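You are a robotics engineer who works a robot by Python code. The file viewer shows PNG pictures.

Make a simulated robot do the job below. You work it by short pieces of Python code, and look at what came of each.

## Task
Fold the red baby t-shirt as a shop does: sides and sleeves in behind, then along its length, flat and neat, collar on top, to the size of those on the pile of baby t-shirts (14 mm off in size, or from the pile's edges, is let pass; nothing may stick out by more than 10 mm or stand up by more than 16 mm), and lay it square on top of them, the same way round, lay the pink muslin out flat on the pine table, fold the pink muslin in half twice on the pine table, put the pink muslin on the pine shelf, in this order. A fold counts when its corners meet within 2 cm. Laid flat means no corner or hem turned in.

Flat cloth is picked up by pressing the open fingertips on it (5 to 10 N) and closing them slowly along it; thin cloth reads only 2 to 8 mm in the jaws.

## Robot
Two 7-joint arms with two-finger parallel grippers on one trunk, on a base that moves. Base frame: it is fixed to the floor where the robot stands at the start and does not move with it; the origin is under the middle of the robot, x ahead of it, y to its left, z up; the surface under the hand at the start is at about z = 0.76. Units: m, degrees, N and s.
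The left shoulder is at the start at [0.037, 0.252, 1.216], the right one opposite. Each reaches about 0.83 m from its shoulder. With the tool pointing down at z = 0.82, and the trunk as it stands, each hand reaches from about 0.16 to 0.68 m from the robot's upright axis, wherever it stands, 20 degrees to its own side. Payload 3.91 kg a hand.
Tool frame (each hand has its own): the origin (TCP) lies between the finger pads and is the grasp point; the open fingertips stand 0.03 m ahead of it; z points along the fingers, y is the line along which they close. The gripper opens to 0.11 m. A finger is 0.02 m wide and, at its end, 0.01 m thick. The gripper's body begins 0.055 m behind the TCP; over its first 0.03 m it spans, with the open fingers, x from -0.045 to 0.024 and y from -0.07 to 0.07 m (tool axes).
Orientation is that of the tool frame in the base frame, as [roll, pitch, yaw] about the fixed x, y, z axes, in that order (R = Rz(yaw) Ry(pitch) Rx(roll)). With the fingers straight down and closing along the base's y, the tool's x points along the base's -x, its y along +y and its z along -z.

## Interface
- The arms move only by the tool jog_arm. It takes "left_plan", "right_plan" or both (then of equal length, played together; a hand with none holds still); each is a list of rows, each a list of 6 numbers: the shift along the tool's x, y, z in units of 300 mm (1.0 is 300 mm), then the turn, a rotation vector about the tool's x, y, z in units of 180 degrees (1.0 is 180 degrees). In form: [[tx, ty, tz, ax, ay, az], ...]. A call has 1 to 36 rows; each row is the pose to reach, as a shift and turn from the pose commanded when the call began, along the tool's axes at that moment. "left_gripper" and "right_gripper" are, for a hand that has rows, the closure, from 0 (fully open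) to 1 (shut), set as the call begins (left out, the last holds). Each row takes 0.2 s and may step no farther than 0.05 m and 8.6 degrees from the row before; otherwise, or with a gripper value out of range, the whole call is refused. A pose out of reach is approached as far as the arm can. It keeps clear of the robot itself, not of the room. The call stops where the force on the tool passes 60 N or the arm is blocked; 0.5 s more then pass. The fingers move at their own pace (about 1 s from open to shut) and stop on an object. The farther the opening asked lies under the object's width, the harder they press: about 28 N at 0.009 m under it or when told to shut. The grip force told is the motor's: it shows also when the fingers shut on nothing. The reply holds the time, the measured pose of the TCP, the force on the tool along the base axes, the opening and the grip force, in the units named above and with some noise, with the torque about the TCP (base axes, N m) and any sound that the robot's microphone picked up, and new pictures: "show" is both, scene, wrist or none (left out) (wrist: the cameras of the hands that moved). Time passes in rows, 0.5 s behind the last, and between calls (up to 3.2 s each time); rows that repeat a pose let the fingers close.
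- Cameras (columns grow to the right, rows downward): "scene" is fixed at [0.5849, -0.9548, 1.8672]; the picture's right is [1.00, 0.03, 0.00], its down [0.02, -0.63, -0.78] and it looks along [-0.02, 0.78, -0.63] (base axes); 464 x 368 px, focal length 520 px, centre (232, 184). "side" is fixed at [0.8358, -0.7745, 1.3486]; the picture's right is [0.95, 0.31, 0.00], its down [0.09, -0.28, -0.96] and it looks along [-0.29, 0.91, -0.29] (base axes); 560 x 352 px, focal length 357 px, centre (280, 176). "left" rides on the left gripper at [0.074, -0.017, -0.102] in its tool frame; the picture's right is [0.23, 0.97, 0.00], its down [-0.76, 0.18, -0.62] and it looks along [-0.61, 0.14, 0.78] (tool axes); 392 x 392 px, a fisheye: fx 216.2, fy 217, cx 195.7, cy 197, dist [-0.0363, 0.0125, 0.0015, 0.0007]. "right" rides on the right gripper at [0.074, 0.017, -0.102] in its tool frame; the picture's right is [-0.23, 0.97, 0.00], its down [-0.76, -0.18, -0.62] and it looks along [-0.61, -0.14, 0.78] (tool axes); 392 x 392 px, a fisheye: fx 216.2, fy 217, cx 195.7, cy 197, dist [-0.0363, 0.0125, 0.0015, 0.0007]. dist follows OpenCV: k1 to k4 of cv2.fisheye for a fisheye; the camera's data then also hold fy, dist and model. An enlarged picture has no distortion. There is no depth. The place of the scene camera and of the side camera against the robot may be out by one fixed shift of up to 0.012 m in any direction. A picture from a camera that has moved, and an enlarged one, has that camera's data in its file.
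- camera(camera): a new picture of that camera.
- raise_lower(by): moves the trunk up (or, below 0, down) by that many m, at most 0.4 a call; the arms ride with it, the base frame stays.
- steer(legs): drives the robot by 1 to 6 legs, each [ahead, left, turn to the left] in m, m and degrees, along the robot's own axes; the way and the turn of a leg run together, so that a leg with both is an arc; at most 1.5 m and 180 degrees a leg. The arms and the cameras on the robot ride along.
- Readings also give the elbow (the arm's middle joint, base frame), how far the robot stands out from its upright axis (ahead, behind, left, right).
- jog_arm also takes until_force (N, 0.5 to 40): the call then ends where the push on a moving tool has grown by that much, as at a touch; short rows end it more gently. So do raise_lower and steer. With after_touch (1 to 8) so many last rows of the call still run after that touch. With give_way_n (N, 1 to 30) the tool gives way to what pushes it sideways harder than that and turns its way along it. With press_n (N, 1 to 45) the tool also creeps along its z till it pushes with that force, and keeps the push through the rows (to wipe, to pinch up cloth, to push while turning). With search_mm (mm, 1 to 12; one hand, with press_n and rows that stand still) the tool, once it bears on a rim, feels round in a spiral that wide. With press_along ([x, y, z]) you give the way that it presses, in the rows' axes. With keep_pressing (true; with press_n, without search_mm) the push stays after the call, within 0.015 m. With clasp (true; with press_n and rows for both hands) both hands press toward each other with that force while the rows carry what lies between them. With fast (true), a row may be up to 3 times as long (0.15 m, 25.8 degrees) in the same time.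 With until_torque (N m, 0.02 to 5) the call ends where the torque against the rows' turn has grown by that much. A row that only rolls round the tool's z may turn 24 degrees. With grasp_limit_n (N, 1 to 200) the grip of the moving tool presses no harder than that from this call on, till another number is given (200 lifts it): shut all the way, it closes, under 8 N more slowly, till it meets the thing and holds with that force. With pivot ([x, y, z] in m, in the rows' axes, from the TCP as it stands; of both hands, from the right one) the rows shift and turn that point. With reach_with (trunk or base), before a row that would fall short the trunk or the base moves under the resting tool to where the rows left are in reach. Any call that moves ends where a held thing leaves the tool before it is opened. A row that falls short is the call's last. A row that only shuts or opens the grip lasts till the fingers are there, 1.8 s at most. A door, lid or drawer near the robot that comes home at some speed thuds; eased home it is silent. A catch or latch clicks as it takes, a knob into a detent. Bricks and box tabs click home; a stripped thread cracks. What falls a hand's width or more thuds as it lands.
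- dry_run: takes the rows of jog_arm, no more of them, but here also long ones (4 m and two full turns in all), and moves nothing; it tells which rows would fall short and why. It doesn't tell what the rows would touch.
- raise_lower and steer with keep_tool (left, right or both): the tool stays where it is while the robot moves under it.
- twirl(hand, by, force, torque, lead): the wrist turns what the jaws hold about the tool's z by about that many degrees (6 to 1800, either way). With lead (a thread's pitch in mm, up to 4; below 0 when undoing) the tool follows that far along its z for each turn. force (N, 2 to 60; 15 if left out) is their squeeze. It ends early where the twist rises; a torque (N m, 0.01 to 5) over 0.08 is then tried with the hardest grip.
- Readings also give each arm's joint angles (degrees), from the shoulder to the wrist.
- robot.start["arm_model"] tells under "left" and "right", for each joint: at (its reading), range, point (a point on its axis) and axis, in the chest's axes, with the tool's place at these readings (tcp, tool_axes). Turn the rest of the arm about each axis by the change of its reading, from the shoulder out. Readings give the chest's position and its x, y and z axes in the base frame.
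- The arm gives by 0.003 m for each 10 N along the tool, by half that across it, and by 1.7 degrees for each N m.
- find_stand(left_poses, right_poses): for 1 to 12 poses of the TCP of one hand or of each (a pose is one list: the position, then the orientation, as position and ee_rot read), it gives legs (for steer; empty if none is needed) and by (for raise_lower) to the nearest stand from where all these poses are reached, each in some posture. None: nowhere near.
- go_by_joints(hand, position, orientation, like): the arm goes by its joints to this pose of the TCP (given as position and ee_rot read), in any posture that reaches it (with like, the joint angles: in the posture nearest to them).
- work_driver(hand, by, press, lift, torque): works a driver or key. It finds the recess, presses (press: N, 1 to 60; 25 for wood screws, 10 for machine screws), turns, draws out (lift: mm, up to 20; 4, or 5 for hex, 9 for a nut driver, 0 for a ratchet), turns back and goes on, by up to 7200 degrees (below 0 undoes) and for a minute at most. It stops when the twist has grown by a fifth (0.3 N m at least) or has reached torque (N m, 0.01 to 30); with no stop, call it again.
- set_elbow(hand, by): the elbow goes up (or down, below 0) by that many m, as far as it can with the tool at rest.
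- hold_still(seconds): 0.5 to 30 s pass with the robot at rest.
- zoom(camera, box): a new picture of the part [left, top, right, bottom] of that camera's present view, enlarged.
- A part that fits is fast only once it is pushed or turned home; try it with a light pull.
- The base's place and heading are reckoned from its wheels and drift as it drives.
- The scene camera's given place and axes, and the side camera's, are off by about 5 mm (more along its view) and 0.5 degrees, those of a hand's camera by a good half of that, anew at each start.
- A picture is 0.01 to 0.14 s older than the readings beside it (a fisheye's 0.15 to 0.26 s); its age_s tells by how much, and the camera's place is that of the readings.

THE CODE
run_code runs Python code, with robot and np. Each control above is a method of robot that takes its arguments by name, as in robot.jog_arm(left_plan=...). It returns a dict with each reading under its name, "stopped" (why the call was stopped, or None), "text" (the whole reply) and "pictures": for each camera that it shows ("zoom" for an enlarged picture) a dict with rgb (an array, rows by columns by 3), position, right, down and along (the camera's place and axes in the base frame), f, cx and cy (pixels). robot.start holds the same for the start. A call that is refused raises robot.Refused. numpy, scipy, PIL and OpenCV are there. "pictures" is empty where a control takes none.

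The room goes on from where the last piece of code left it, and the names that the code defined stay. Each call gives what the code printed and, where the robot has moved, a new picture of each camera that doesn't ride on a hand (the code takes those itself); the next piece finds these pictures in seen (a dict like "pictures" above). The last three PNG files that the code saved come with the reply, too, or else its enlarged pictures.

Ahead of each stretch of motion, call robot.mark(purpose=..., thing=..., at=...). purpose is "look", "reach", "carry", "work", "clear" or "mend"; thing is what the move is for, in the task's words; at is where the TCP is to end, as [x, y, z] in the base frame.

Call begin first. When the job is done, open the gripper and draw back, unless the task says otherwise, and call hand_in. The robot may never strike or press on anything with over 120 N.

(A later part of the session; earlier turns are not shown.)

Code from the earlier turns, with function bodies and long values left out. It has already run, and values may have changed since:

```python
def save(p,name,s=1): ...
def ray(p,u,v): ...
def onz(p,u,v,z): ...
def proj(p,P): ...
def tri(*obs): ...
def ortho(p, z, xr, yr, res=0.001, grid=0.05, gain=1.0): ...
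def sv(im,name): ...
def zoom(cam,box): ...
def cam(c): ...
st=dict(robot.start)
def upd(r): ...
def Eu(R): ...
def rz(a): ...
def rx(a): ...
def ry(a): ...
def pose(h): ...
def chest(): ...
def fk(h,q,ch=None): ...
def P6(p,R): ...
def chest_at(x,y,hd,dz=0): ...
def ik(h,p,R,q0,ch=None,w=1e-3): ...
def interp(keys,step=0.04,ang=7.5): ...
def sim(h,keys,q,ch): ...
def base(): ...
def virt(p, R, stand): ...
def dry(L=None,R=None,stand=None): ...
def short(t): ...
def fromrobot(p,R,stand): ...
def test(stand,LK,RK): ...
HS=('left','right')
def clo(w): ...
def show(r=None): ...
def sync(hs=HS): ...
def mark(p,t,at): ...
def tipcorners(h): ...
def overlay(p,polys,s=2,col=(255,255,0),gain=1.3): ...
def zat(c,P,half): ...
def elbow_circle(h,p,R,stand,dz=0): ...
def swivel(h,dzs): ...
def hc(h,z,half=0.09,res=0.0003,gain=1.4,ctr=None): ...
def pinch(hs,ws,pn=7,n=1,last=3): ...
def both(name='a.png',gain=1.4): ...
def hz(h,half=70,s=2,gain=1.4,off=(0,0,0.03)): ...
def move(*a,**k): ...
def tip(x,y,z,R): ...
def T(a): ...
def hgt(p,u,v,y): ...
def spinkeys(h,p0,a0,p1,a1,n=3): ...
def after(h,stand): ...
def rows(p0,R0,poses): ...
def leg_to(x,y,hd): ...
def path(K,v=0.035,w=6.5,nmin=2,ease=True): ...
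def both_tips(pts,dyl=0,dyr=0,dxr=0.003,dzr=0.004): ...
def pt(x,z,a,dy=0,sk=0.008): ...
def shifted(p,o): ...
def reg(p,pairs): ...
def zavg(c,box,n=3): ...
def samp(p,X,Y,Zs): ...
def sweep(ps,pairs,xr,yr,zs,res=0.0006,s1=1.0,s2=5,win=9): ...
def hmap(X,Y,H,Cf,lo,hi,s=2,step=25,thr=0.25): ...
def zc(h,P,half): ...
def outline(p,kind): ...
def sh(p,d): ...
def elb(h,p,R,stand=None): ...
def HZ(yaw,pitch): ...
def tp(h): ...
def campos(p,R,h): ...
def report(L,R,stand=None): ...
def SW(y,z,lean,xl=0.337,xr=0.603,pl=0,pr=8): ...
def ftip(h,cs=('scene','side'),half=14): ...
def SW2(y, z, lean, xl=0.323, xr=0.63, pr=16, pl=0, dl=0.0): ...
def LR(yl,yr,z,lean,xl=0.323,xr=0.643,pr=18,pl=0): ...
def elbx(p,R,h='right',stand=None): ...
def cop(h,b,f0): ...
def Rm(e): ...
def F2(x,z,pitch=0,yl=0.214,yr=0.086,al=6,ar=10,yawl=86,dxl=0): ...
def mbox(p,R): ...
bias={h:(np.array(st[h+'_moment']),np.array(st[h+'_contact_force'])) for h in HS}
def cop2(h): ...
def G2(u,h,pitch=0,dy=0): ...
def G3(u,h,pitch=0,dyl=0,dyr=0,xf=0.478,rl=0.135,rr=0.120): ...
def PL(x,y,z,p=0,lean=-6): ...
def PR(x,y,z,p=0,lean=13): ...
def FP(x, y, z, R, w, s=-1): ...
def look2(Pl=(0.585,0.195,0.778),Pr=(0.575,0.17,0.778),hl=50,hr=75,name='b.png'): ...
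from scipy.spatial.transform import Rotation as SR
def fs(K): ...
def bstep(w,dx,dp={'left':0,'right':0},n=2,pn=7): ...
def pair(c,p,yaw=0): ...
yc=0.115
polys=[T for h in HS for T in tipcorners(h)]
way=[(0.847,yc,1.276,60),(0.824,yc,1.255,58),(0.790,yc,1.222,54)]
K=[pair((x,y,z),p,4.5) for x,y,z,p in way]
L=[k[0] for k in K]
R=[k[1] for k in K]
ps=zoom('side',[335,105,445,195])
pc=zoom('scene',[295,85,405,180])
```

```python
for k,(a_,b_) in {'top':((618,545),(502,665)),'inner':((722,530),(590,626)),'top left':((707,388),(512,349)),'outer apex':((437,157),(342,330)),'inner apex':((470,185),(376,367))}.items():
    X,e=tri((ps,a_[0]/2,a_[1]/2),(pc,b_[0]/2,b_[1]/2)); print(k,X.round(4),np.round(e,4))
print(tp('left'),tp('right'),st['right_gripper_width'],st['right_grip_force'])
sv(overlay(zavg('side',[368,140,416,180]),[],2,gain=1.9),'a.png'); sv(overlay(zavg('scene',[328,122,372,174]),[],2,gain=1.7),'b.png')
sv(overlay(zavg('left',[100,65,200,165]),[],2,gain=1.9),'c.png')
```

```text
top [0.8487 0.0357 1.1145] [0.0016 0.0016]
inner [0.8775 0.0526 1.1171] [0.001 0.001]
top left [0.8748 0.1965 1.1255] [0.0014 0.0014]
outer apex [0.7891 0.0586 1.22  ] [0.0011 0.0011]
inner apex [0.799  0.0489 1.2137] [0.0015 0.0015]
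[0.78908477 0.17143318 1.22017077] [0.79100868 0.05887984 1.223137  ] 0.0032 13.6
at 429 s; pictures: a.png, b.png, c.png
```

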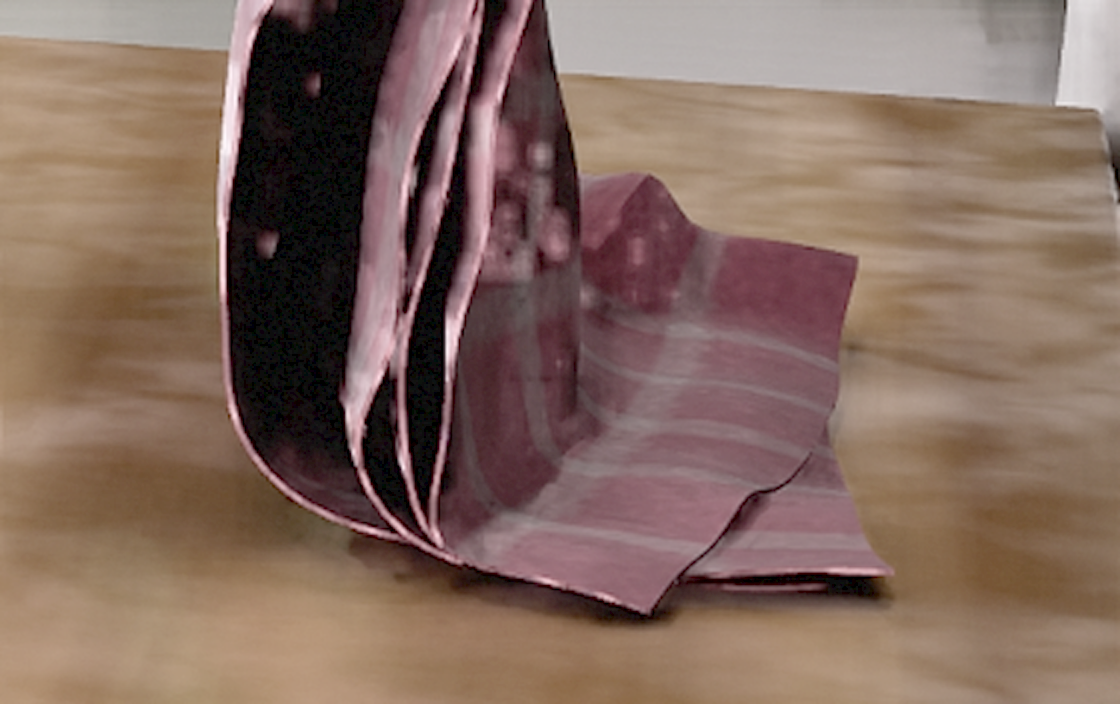

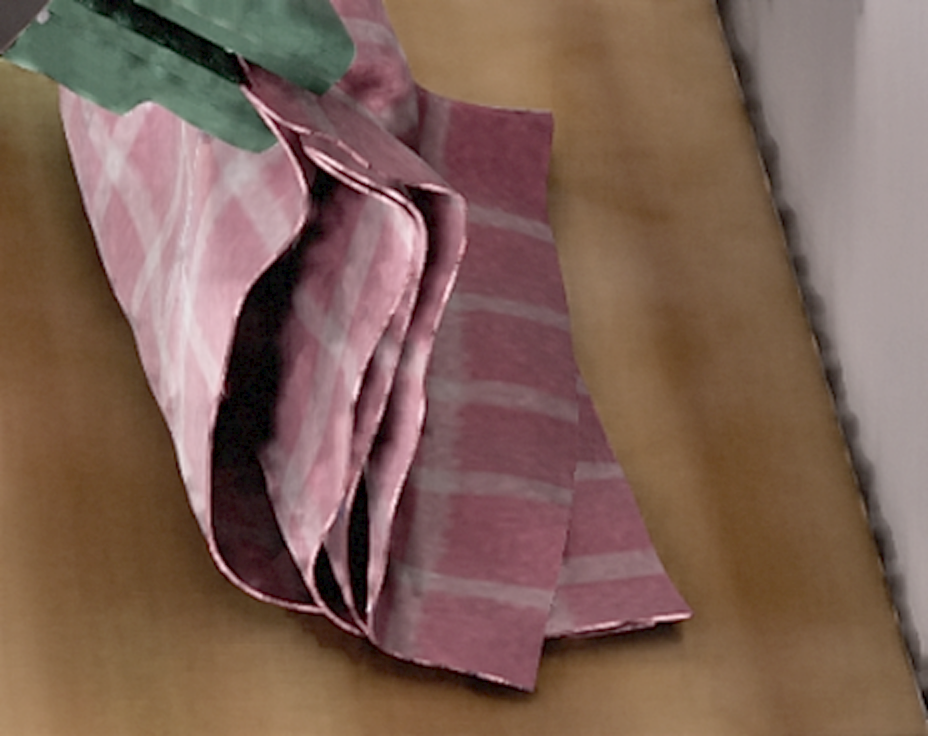

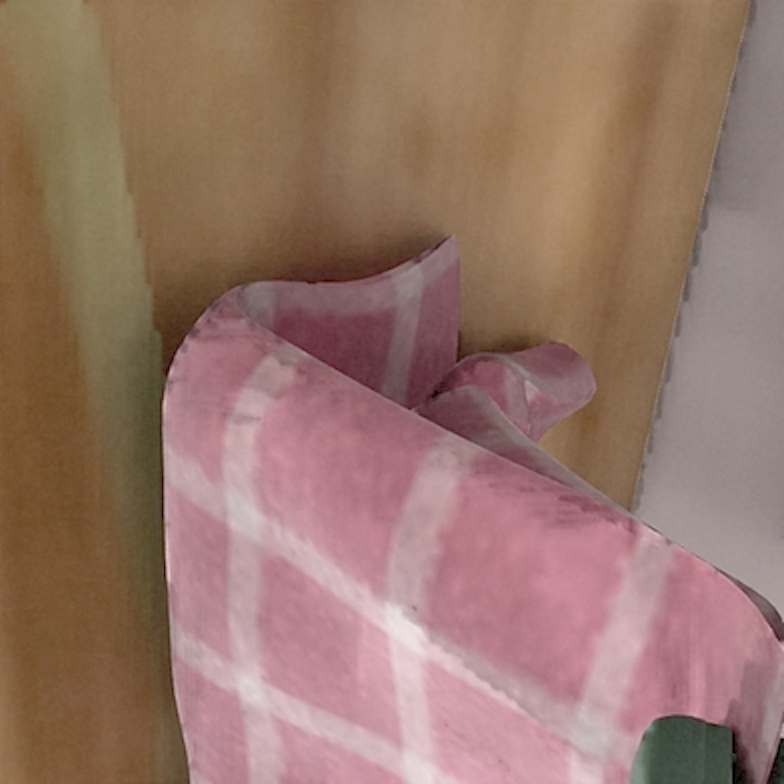

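```python
way=[(0.750,yc,1.192,51),(0.712,yc,1.160,48),(0.690,yc,1.141,46)]
K=[pair((x,y,z),p,4.5) for x,y,z,p in way]; L=[k[0] for k in K]; R=[k[1] for k in K]
report(L,R); print([elbx(*k) for k in R],[elbx(*k,h='left') for k in L])
mark('carry','pink muslin',L[-1][0])
r=move(L=L,R=R,v=0.012)
ps=zavg('side',[320,135,430,200]); pc=zavg('scene',[275,105,385,185])
sv(overlay(ps,[],2,gain=1.7),'a.png'); sv(overlay(pc,[],2,gain=1.6),'b.png'); both('c.png')
```

```text
tips 0.113 cams 0.166 wrists 0.185 L (0.526, 0.425) R 0.501 camL [0.63 0.26 1.26] camR [0.64 0.1  1.3 ] wR [ 0.59 -0.    1.33]
tips 0.113 cams 0.166 wrists 0.185 L (0.494, 0.444) R 0.47 camL [0.6  0.26 1.23] camR [0.61 0.1  1.28] wR [ 0.56 -0.    1.31]
tips 0.113 cams 0.166 wrists 0.185 L (0.477, 0.453) R 0.453 camL [0.58 0.26 1.22] camR [0.59 0.1  1.26] wR [ 0.54 -0.    1.29]
every row is in reach
[array([ 0.444, -0.274,  1.295]), array([ 0.441, -0.288,  1.283]), array([ 0.439, -0.294,  1.276])] [array([0.391, 0.425, 1.294]), array([0.385, 0.444, 1.282]), array([0.382, 0.453, 1.275])]
left [0.6675, 0.1719, 1.1597] [133.7, 4.1, 90.1] F [-0.7, 0.4, -0.9] w 0.0042 g 8.5 elb [0.382, 0.4249, 1.1739] q [80.5, 17.1, -61.2, 95.1, -145.2, 87.5, 148.7]
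right [0.6707, 0.0499, 1.1633] [133.5, -8.9, 104.1] F [-1.0, 1.1, 0.6] w 0.0032 g 13.3 elb [0.4409, -0.2901, 1.238] q [93.2, 29.9, -77.9, 101.0, -130.6, 72.2, -21.5]
t 431.8 base [0.0954, 0.0685, 5.8] chest [0.0811, 0.0688, 1.2597] out [0.61, 0.28, 0.4, 0.46] stopped None
left joints allow a turn about the tool's z of: [360.0, -40.0]
right joints allow a turn about the tool's z of: [230.0, -190.0]
stops so far: 1
at 432 s; pictures: scene, side, a.png, b.png, c.png
```

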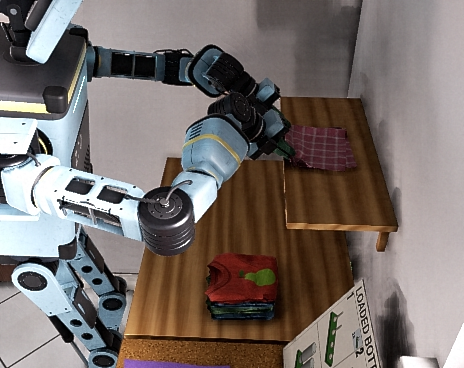

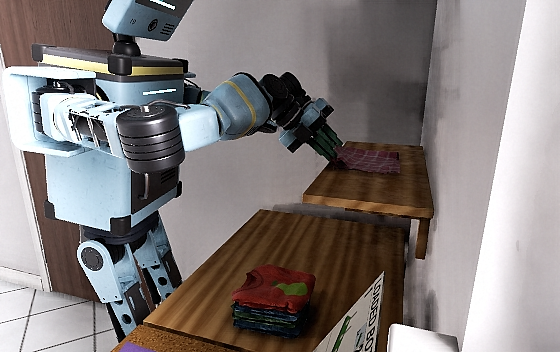

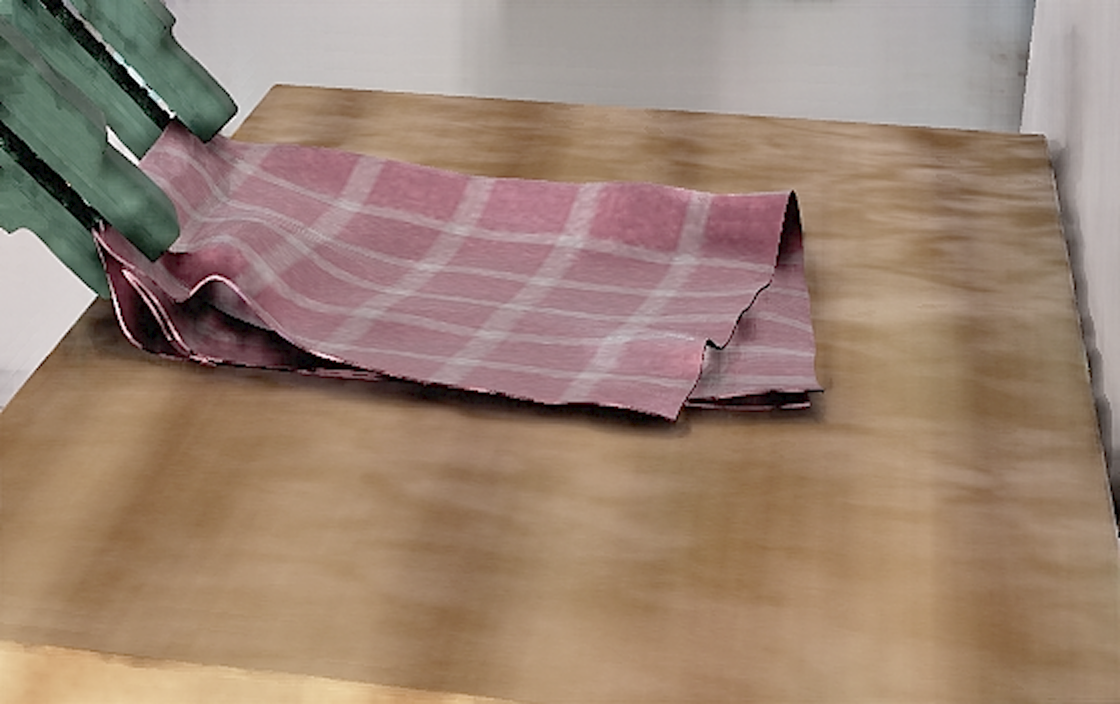

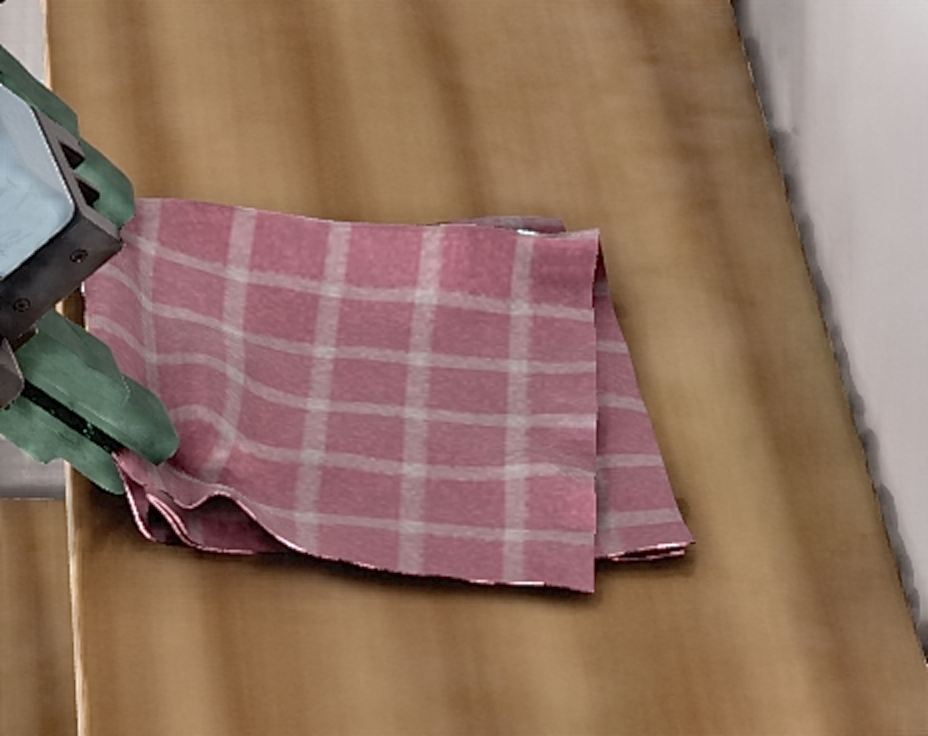

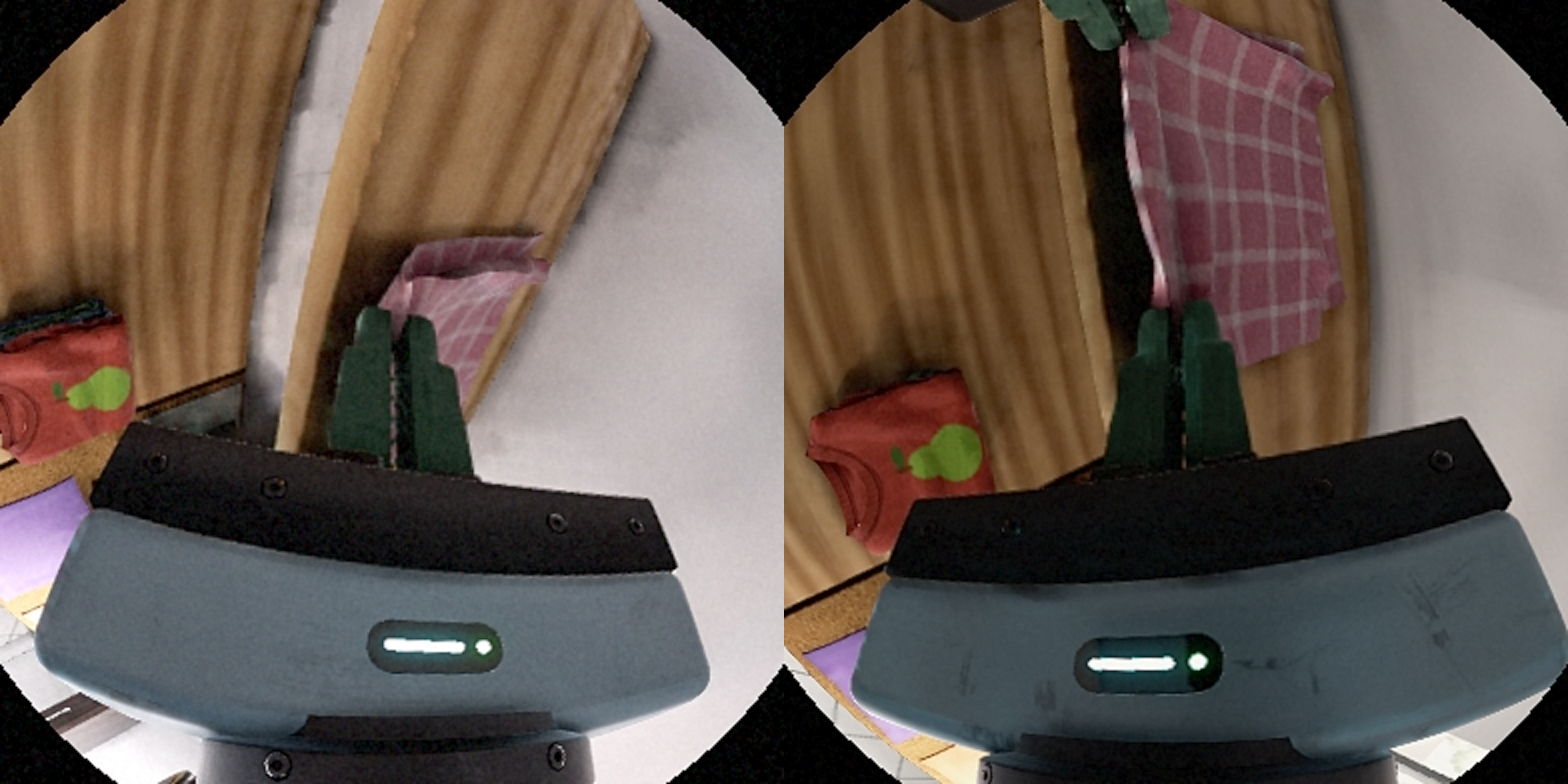

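```python
for k,(a_,b_) in {'top':((678,420),(593,592)),'L3':((824,390),(696,543)),'bottom':((808,405),(684,553)),'top left':((793,191),(598,229)),'outer apex':((93,233),(116,460)),'inner apex':((126,272),(150,493)),'hump':((220,277),(220,494))}.items():
    X,e=tri((ps,a_[0]/2,a_[1]/2),(pc,b_[0]/2,b_[1]/2)); print(k,X.round(4),np.round(e,4))
print(tp('left'),tp('right'))
pc2=zavg('scene',[280,115,370,180],4)
sv(ortho(pc2,1.116,(0.66,0.92),(0.0,0.26),0.0003,0.02,1.4),'a.png')
c3=np.array([0.79,0.12,0])
a=hc('left',1.124,0.13,0.0003,ctr=c3); b=hc('right',1.126,0.13,0.0003,ctr=c3)
sv(np.hstack([a,b]),'b.png')
look2(Pl=(0.77,0.19,1.13),hl=50,Pr=(0.80,0.10,1.125),hr=85,name='c.png')
```

```text
top [0.8254 0.0323 1.1144] [0.0015 0.0015]
L3 [0.8559 0.0491 1.1196] [0.0013 0.0013]
bottom [0.853  0.0492 1.1158] [0.0012 0.0012]
top left [0.8468 0.1929 1.1321] [0.0016 0.0016]
outer apex [0.6901 0.0532 1.1419] [0.001 0.001]
inner apex [0.6996 0.0472 1.1348] [0.0007 0.0007]
hump [0.7204 0.0488 1.1344] [0.0018 0.0018]
[0.68919157 0.17045597 1.13902657] [0.69102729 0.05829998 1.142898  ]
at 432 s; pictures: a.png, b.png, c.png
```

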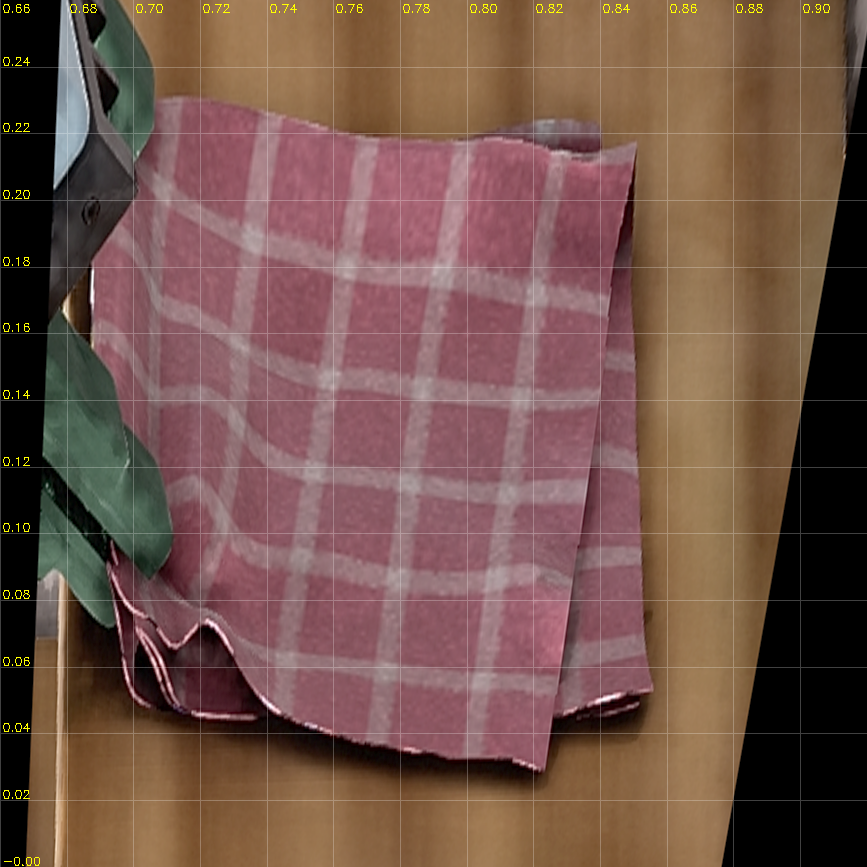

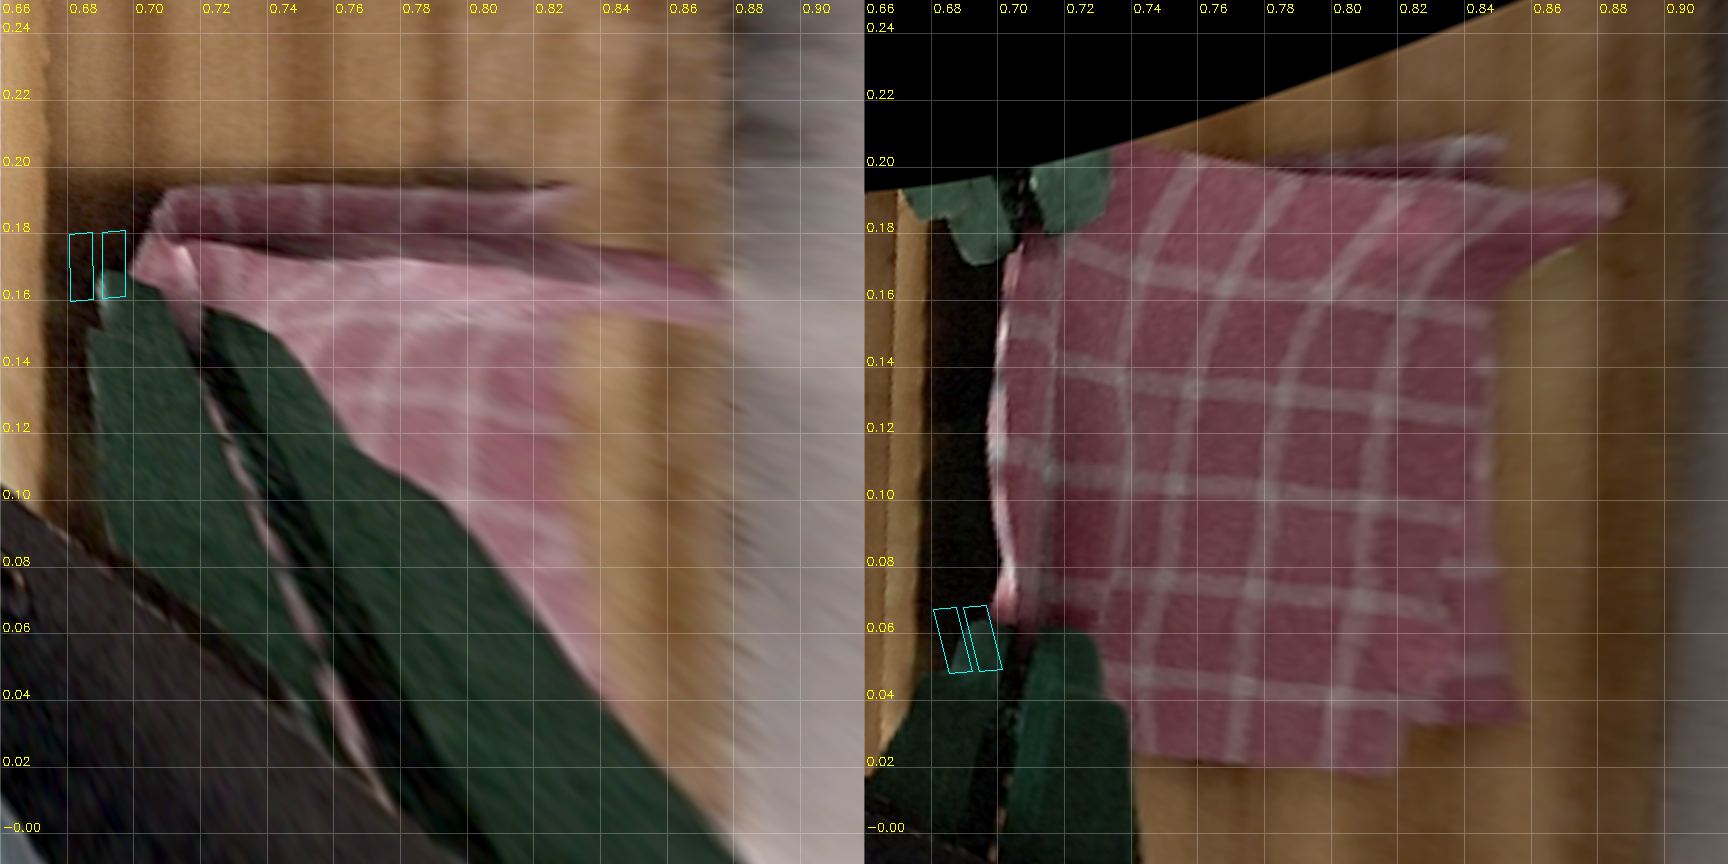

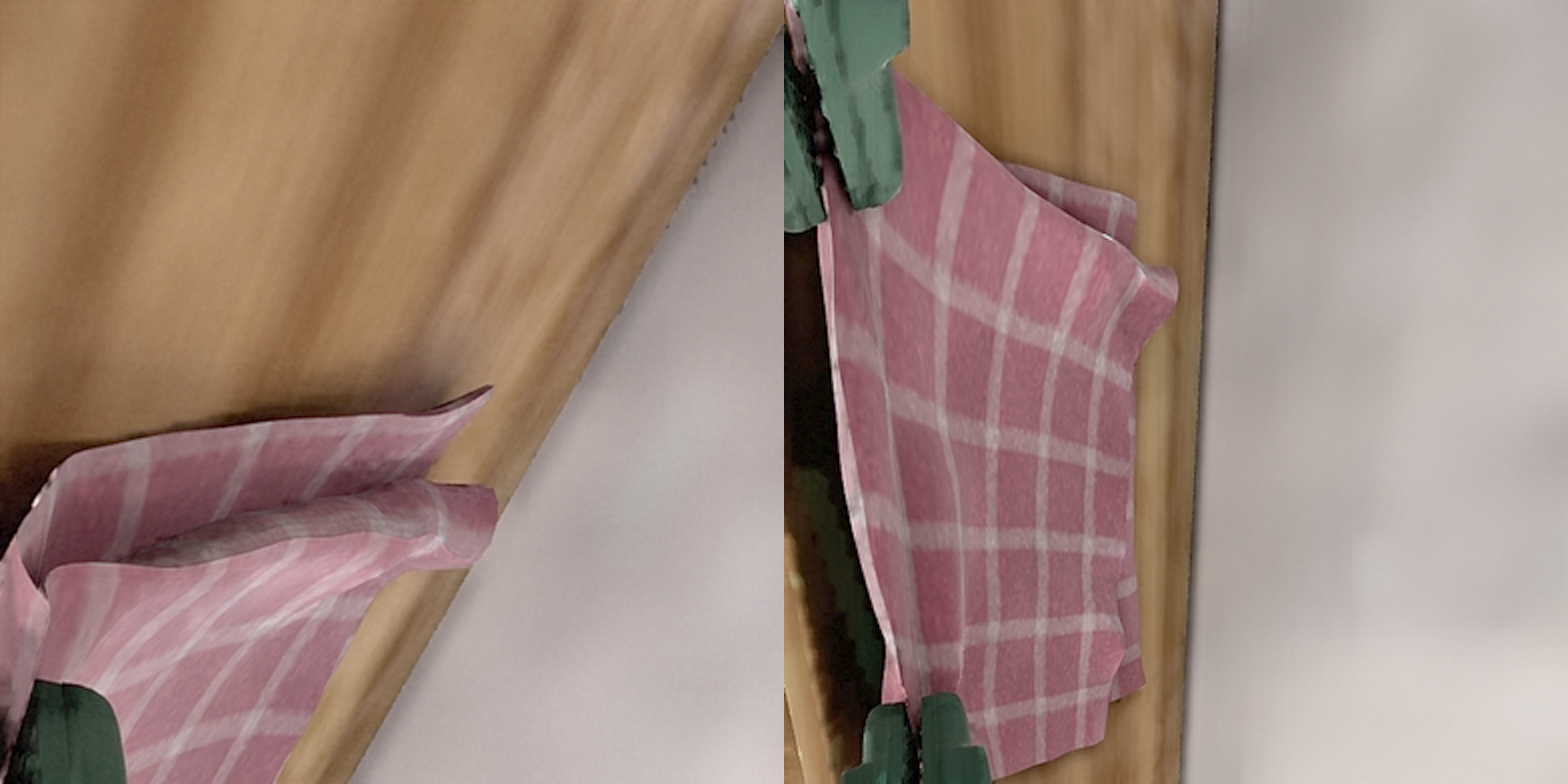

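```python
p0,R0=pose('right'); t0=tp('right')
RF=HZ(0,44)
back=tip(*(t0-0.028*R0[:,2]+[0,-0.002,0.004]),R0)
from scipy.spatial.transform import Slerp
Rmid=Slerp([0,1],SR.from_matrix([R0,RF]))([0.5]).as_matrix()[0]
R=[tip(0.715,0.015,1.20,Rmid),tip(0.795,0.02,1.160,RF)]
print(short(dry(R=[back]+R)),[elb('right',*k)[0] for k in R],[elbx(*k) for k in R])
mark('clear','pink muslin',back[0])
r=move(R=[tip(*(t0+[0,0,0.004]),R0),back],v=0.008,gr=0.02,quiet=True)
ps=zavg('side',[320,135,430,200]); sv(overlay(ps,[],2,gain=1.7),'a.png')
```

```text
every row is in reach [0.466, 0.557] [array([ 0.435, -0.298,  1.305]), array([ 0.455, -0.224,  1.289])]
at 434 s; pictures: scene, side, a.png
```

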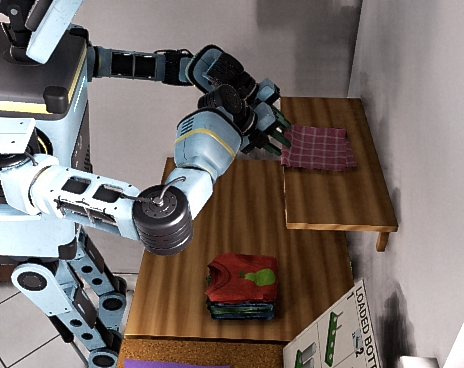

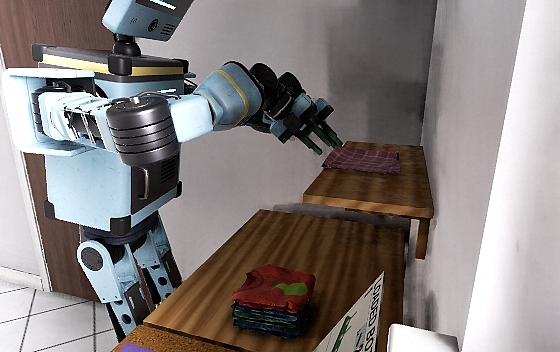

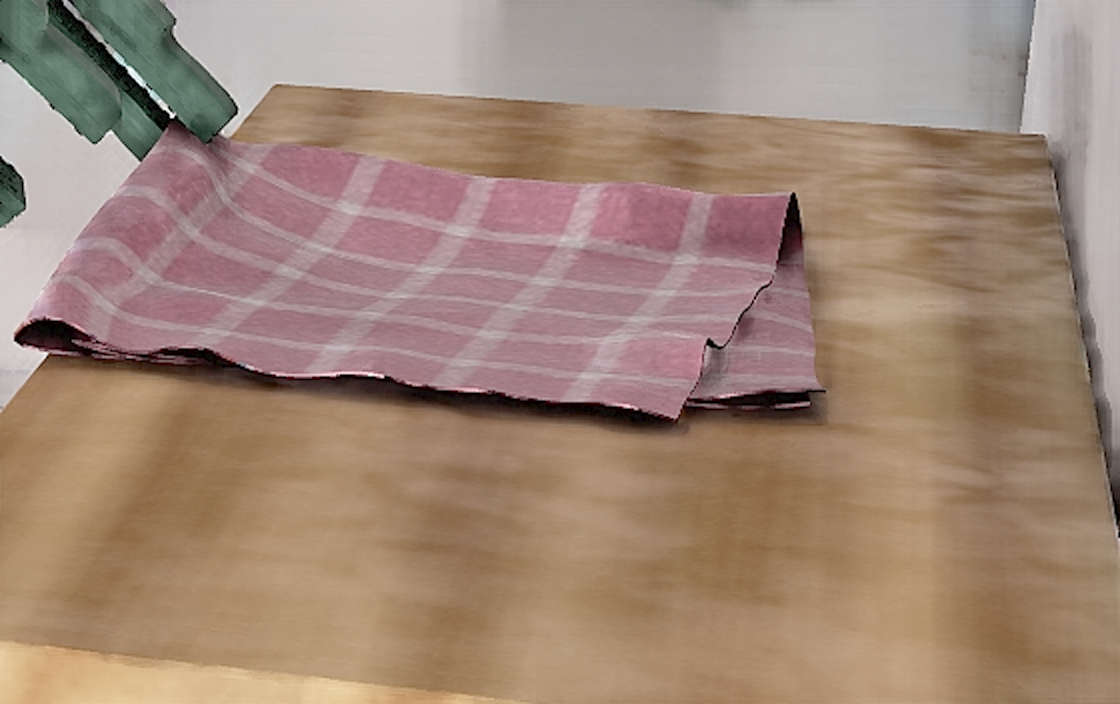

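```python
mark('mend','pink muslin',R[-1][0])
r=move(R=R,v=0.025,w=8,gr=0.0,hold=1)
bias['right']=(np.array(st['right_moment']),np.array(st['right_contact_force']))
c4=np.array([0.81,0.06,0])
b=hc('right',1.123,0.09,0.0002,ctr=c4); sv(b,'a.png')
sv(overlay(zc('right',np.array([0.825,0.04,1.123]),45),[],2,gain=1.6),'b.png')
ps=zavg('side',[350,135,420,185]); polys=tipcorners('right'); sv(overlay(ps,polys,2,gain=1.7),'c.png')
```

```text
left [0.6675, 0.1717, 1.1596] [133.7, 4.1, 90.1] F [-0.8, 0.7, -0.7] w 0.0038 g 8.2 elb [0.3828, 0.425, 1.1731] q [80.6, 17.1, -61.2, 95.2, -145.2, 87.6, 148.7]
right [0.7745, 0.0192, 1.1807] [179.9, -43.9, -0.1] F [-1.3, 0.5, 0.5] w 0.0 g 21.3 elb [0.457, -0.2067, 1.2211] q [89.3, 14.8, -62.9, 70.5, -142.7, 83.6, 51.9]
t 437.0 base [0.0954, 0.0685, 5.8] chest [0.0814, 0.0687, 1.2594] out [0.7, 0.28, 0.4, 0.39] stopped None
right joints allow a turn about the tool's z of: [130.0, -240.0]
stops so far: 1
at 437 s; pictures: scene, side, a.png, b.png, c.png
```

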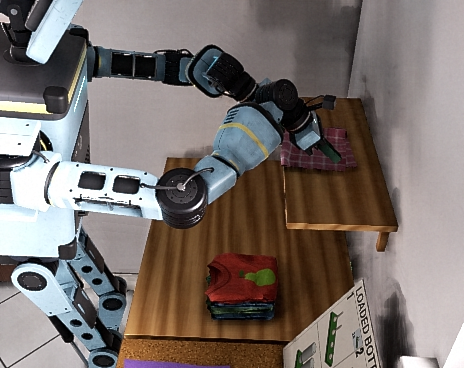

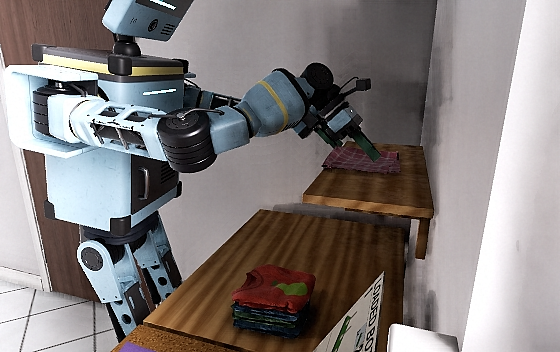

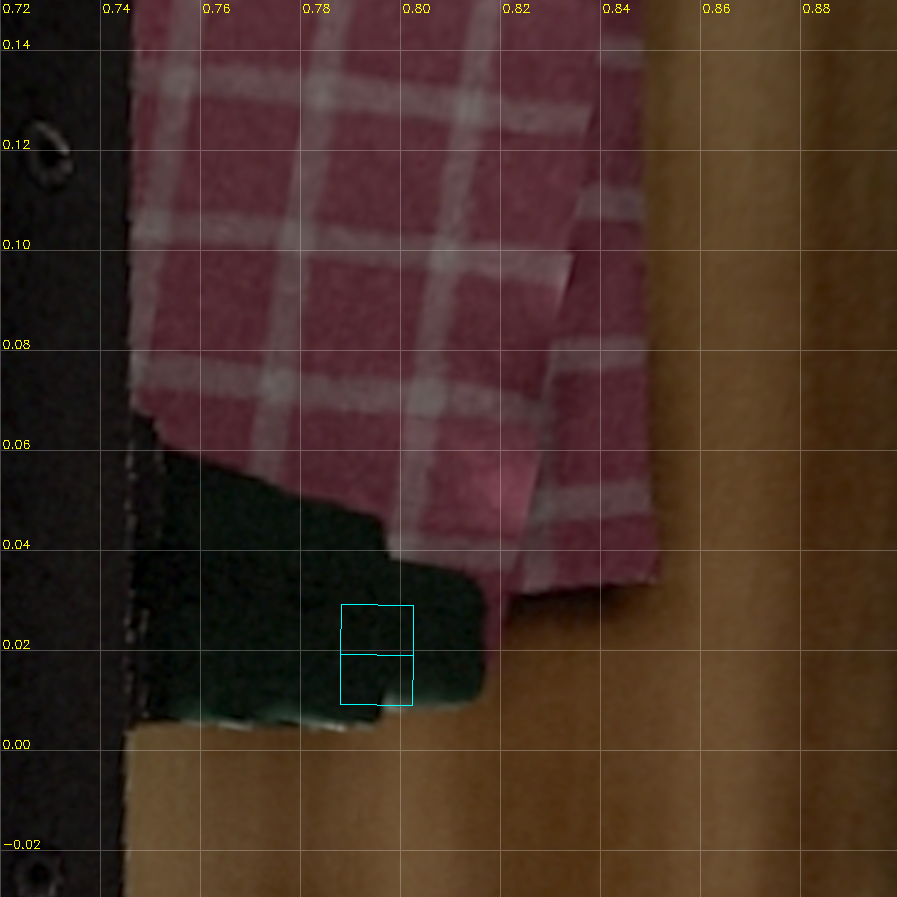

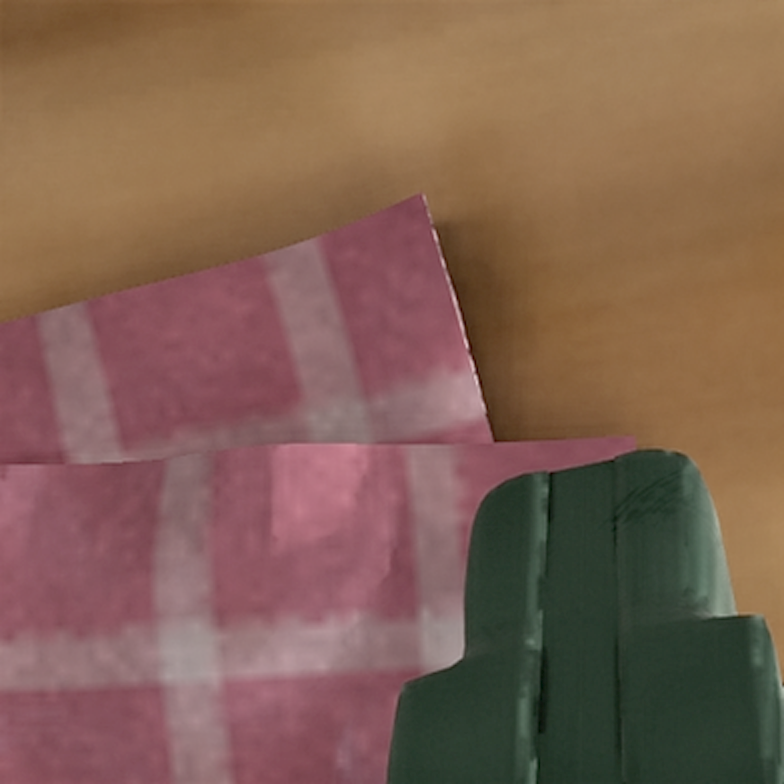

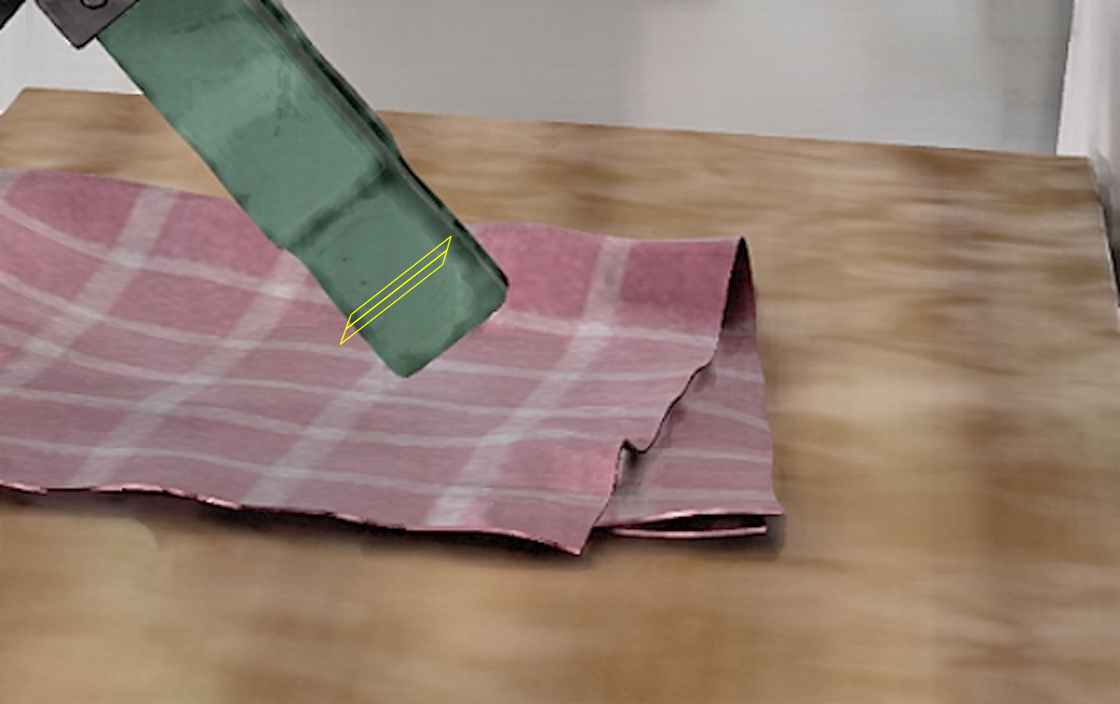

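```python
RF2=rx(-7)@HZ(0,44)
mark('mend','pink muslin',tip(0.842,0.021,1.13,RF2)[0])
r=move(R=[tip(0.8105,0.0165,1.141,RF2)],v=0.012,quiet=True)
r=move(R=[tip(0.8105,0.0165,1.120,RF2)],v=0.003,until_force=3,ease=False,quiet=True)
print(tp('right'),st['right_contact_force'],r['stopped'])
sv(overlay(zc('right',np.array([0.825,0.03,1.123]),45),[],2,gain=1.6),'b.png')
ps=zavg('side',[350,135,420,185]); sv(overlay(ps,[],2,gain=1.7),'c.png')
```

```text
[0.81042497 0.01611759 1.13167279] [-1.2, 0.6, 1.5] stopped in row 6 (right hand): the force on the tool changed by as much as was asked; the commanded pose now lies on the row's line, as far along as the tool got
at 440 s; pictures: scene, side, b.png, c.png
```

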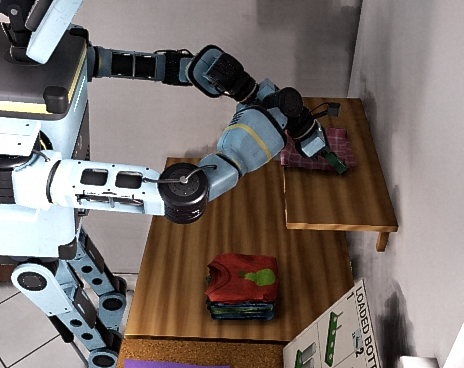

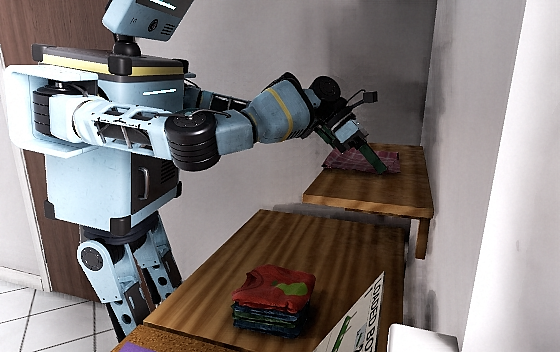

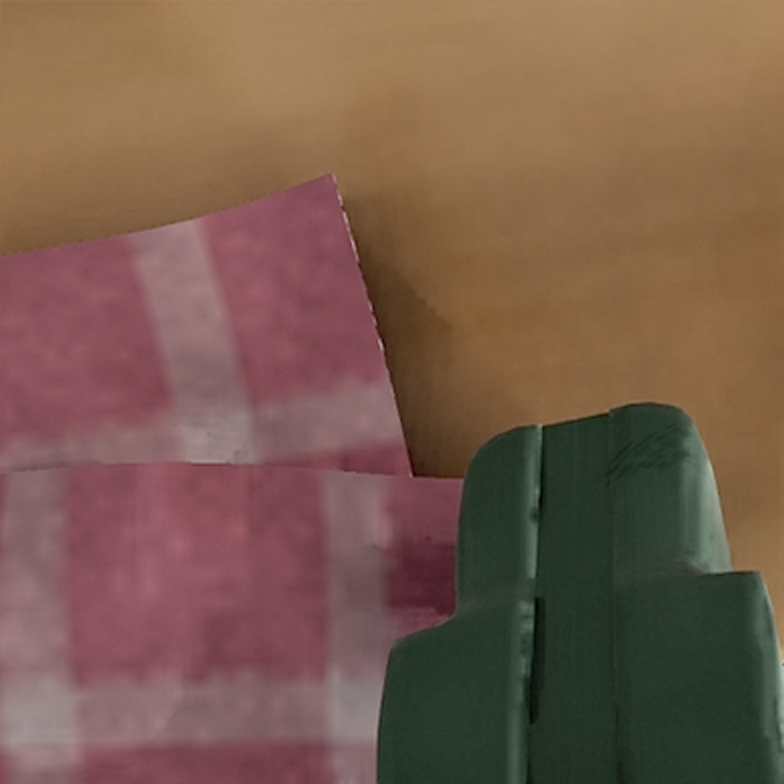

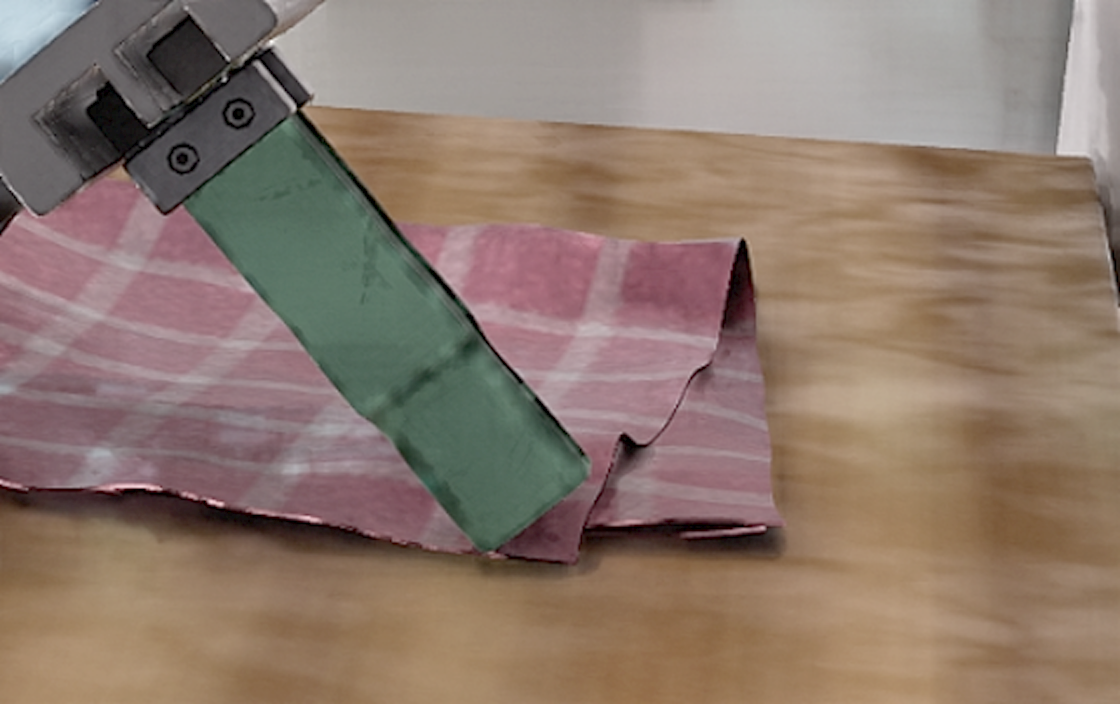

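```python
r=move(R=[tip(0.8255,0.0180,1.1312,RF2)],v=0.003,ease=False,quiet=True)
print(tp('right'),st['right_contact_force'],r['stopped'])
ps=zavg('side',[320,135,430,200]); sv(overlay(ps,[],2,gain=1.7),'c.png')
b=hc('right',1.125,0.12,0.00027,ctr=np.array([0.80,0.11,0])); sv(b,'a.png')
```

```text
[0.82475256 0.01822793 1.13199835] [-1.8, 0.5, 3.0] None
at 442 s; pictures: scene, side, c.png, a.png
```

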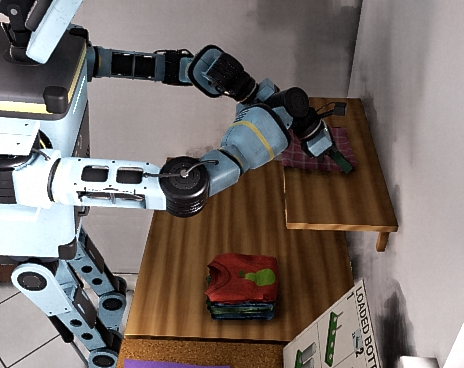

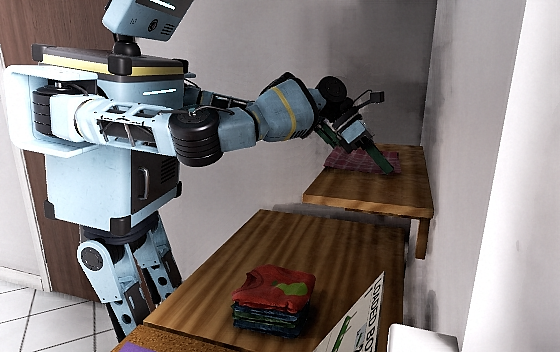

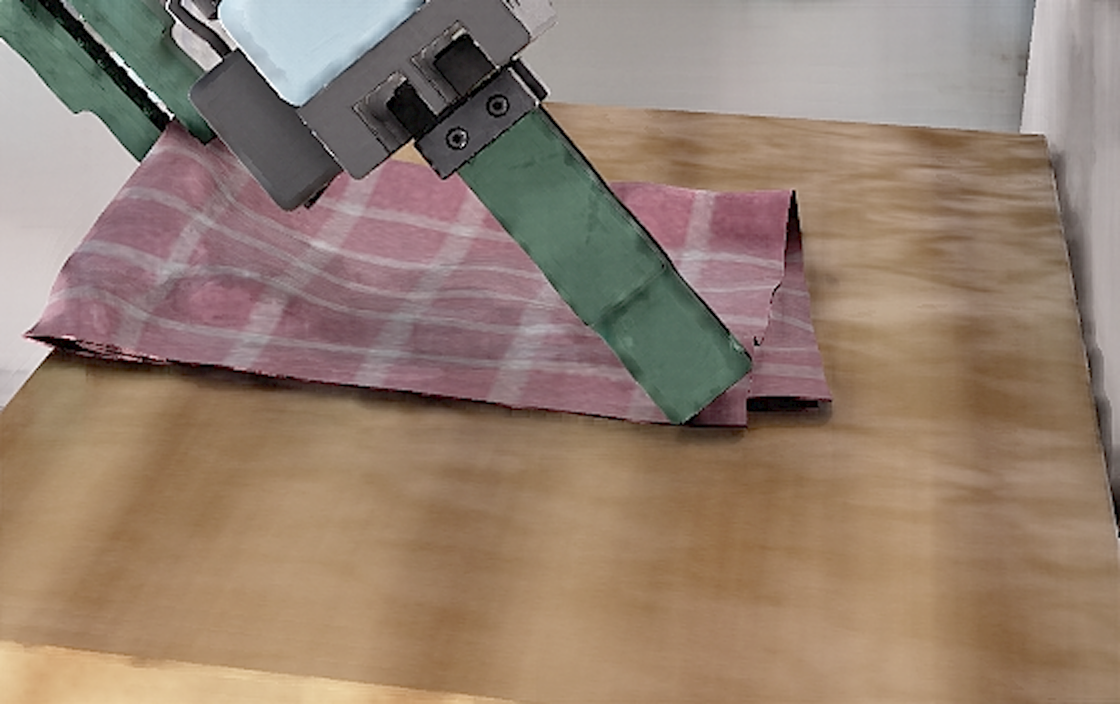

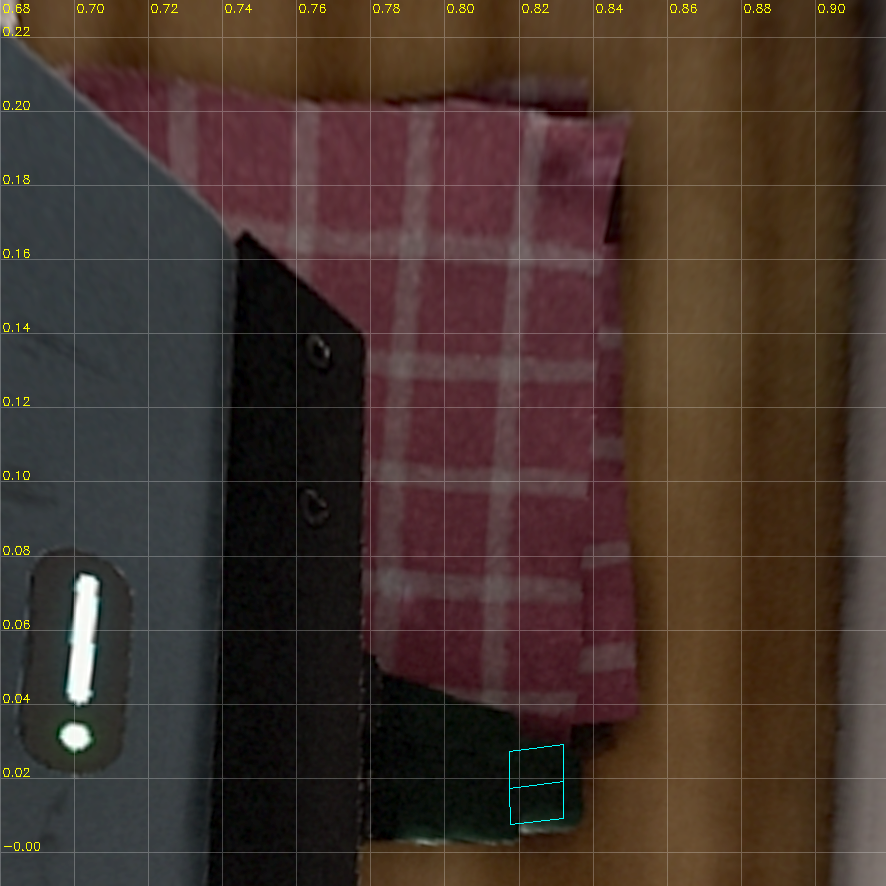

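```python
r=move(R=[tip(0.8405,0.0250,1.1313,RF2)],v=0.003,ease=False,quiet=True)
print(tp('right'),st['right_contact_force'],r['stopped'])
ps=zavg('side',[320,135,430,200]); sv(overlay(ps,[],2,gain=1.7),'c.png')
b=hc('right',1.125,0.12,0.00027,ctr=np.array([0.80,0.11,0])); sv(b,'a.png')
pc=zavg('scene',[275,105,385,185]); sv(overlay(pc,[],2,gain=1.6),'b.png')
```

```text
[0.84044789 0.0248435  1.13209186] [-1.9, 0.2, 3.8] None
at 443 s; pictures: scene, side, c.png, a.png, b.png
```

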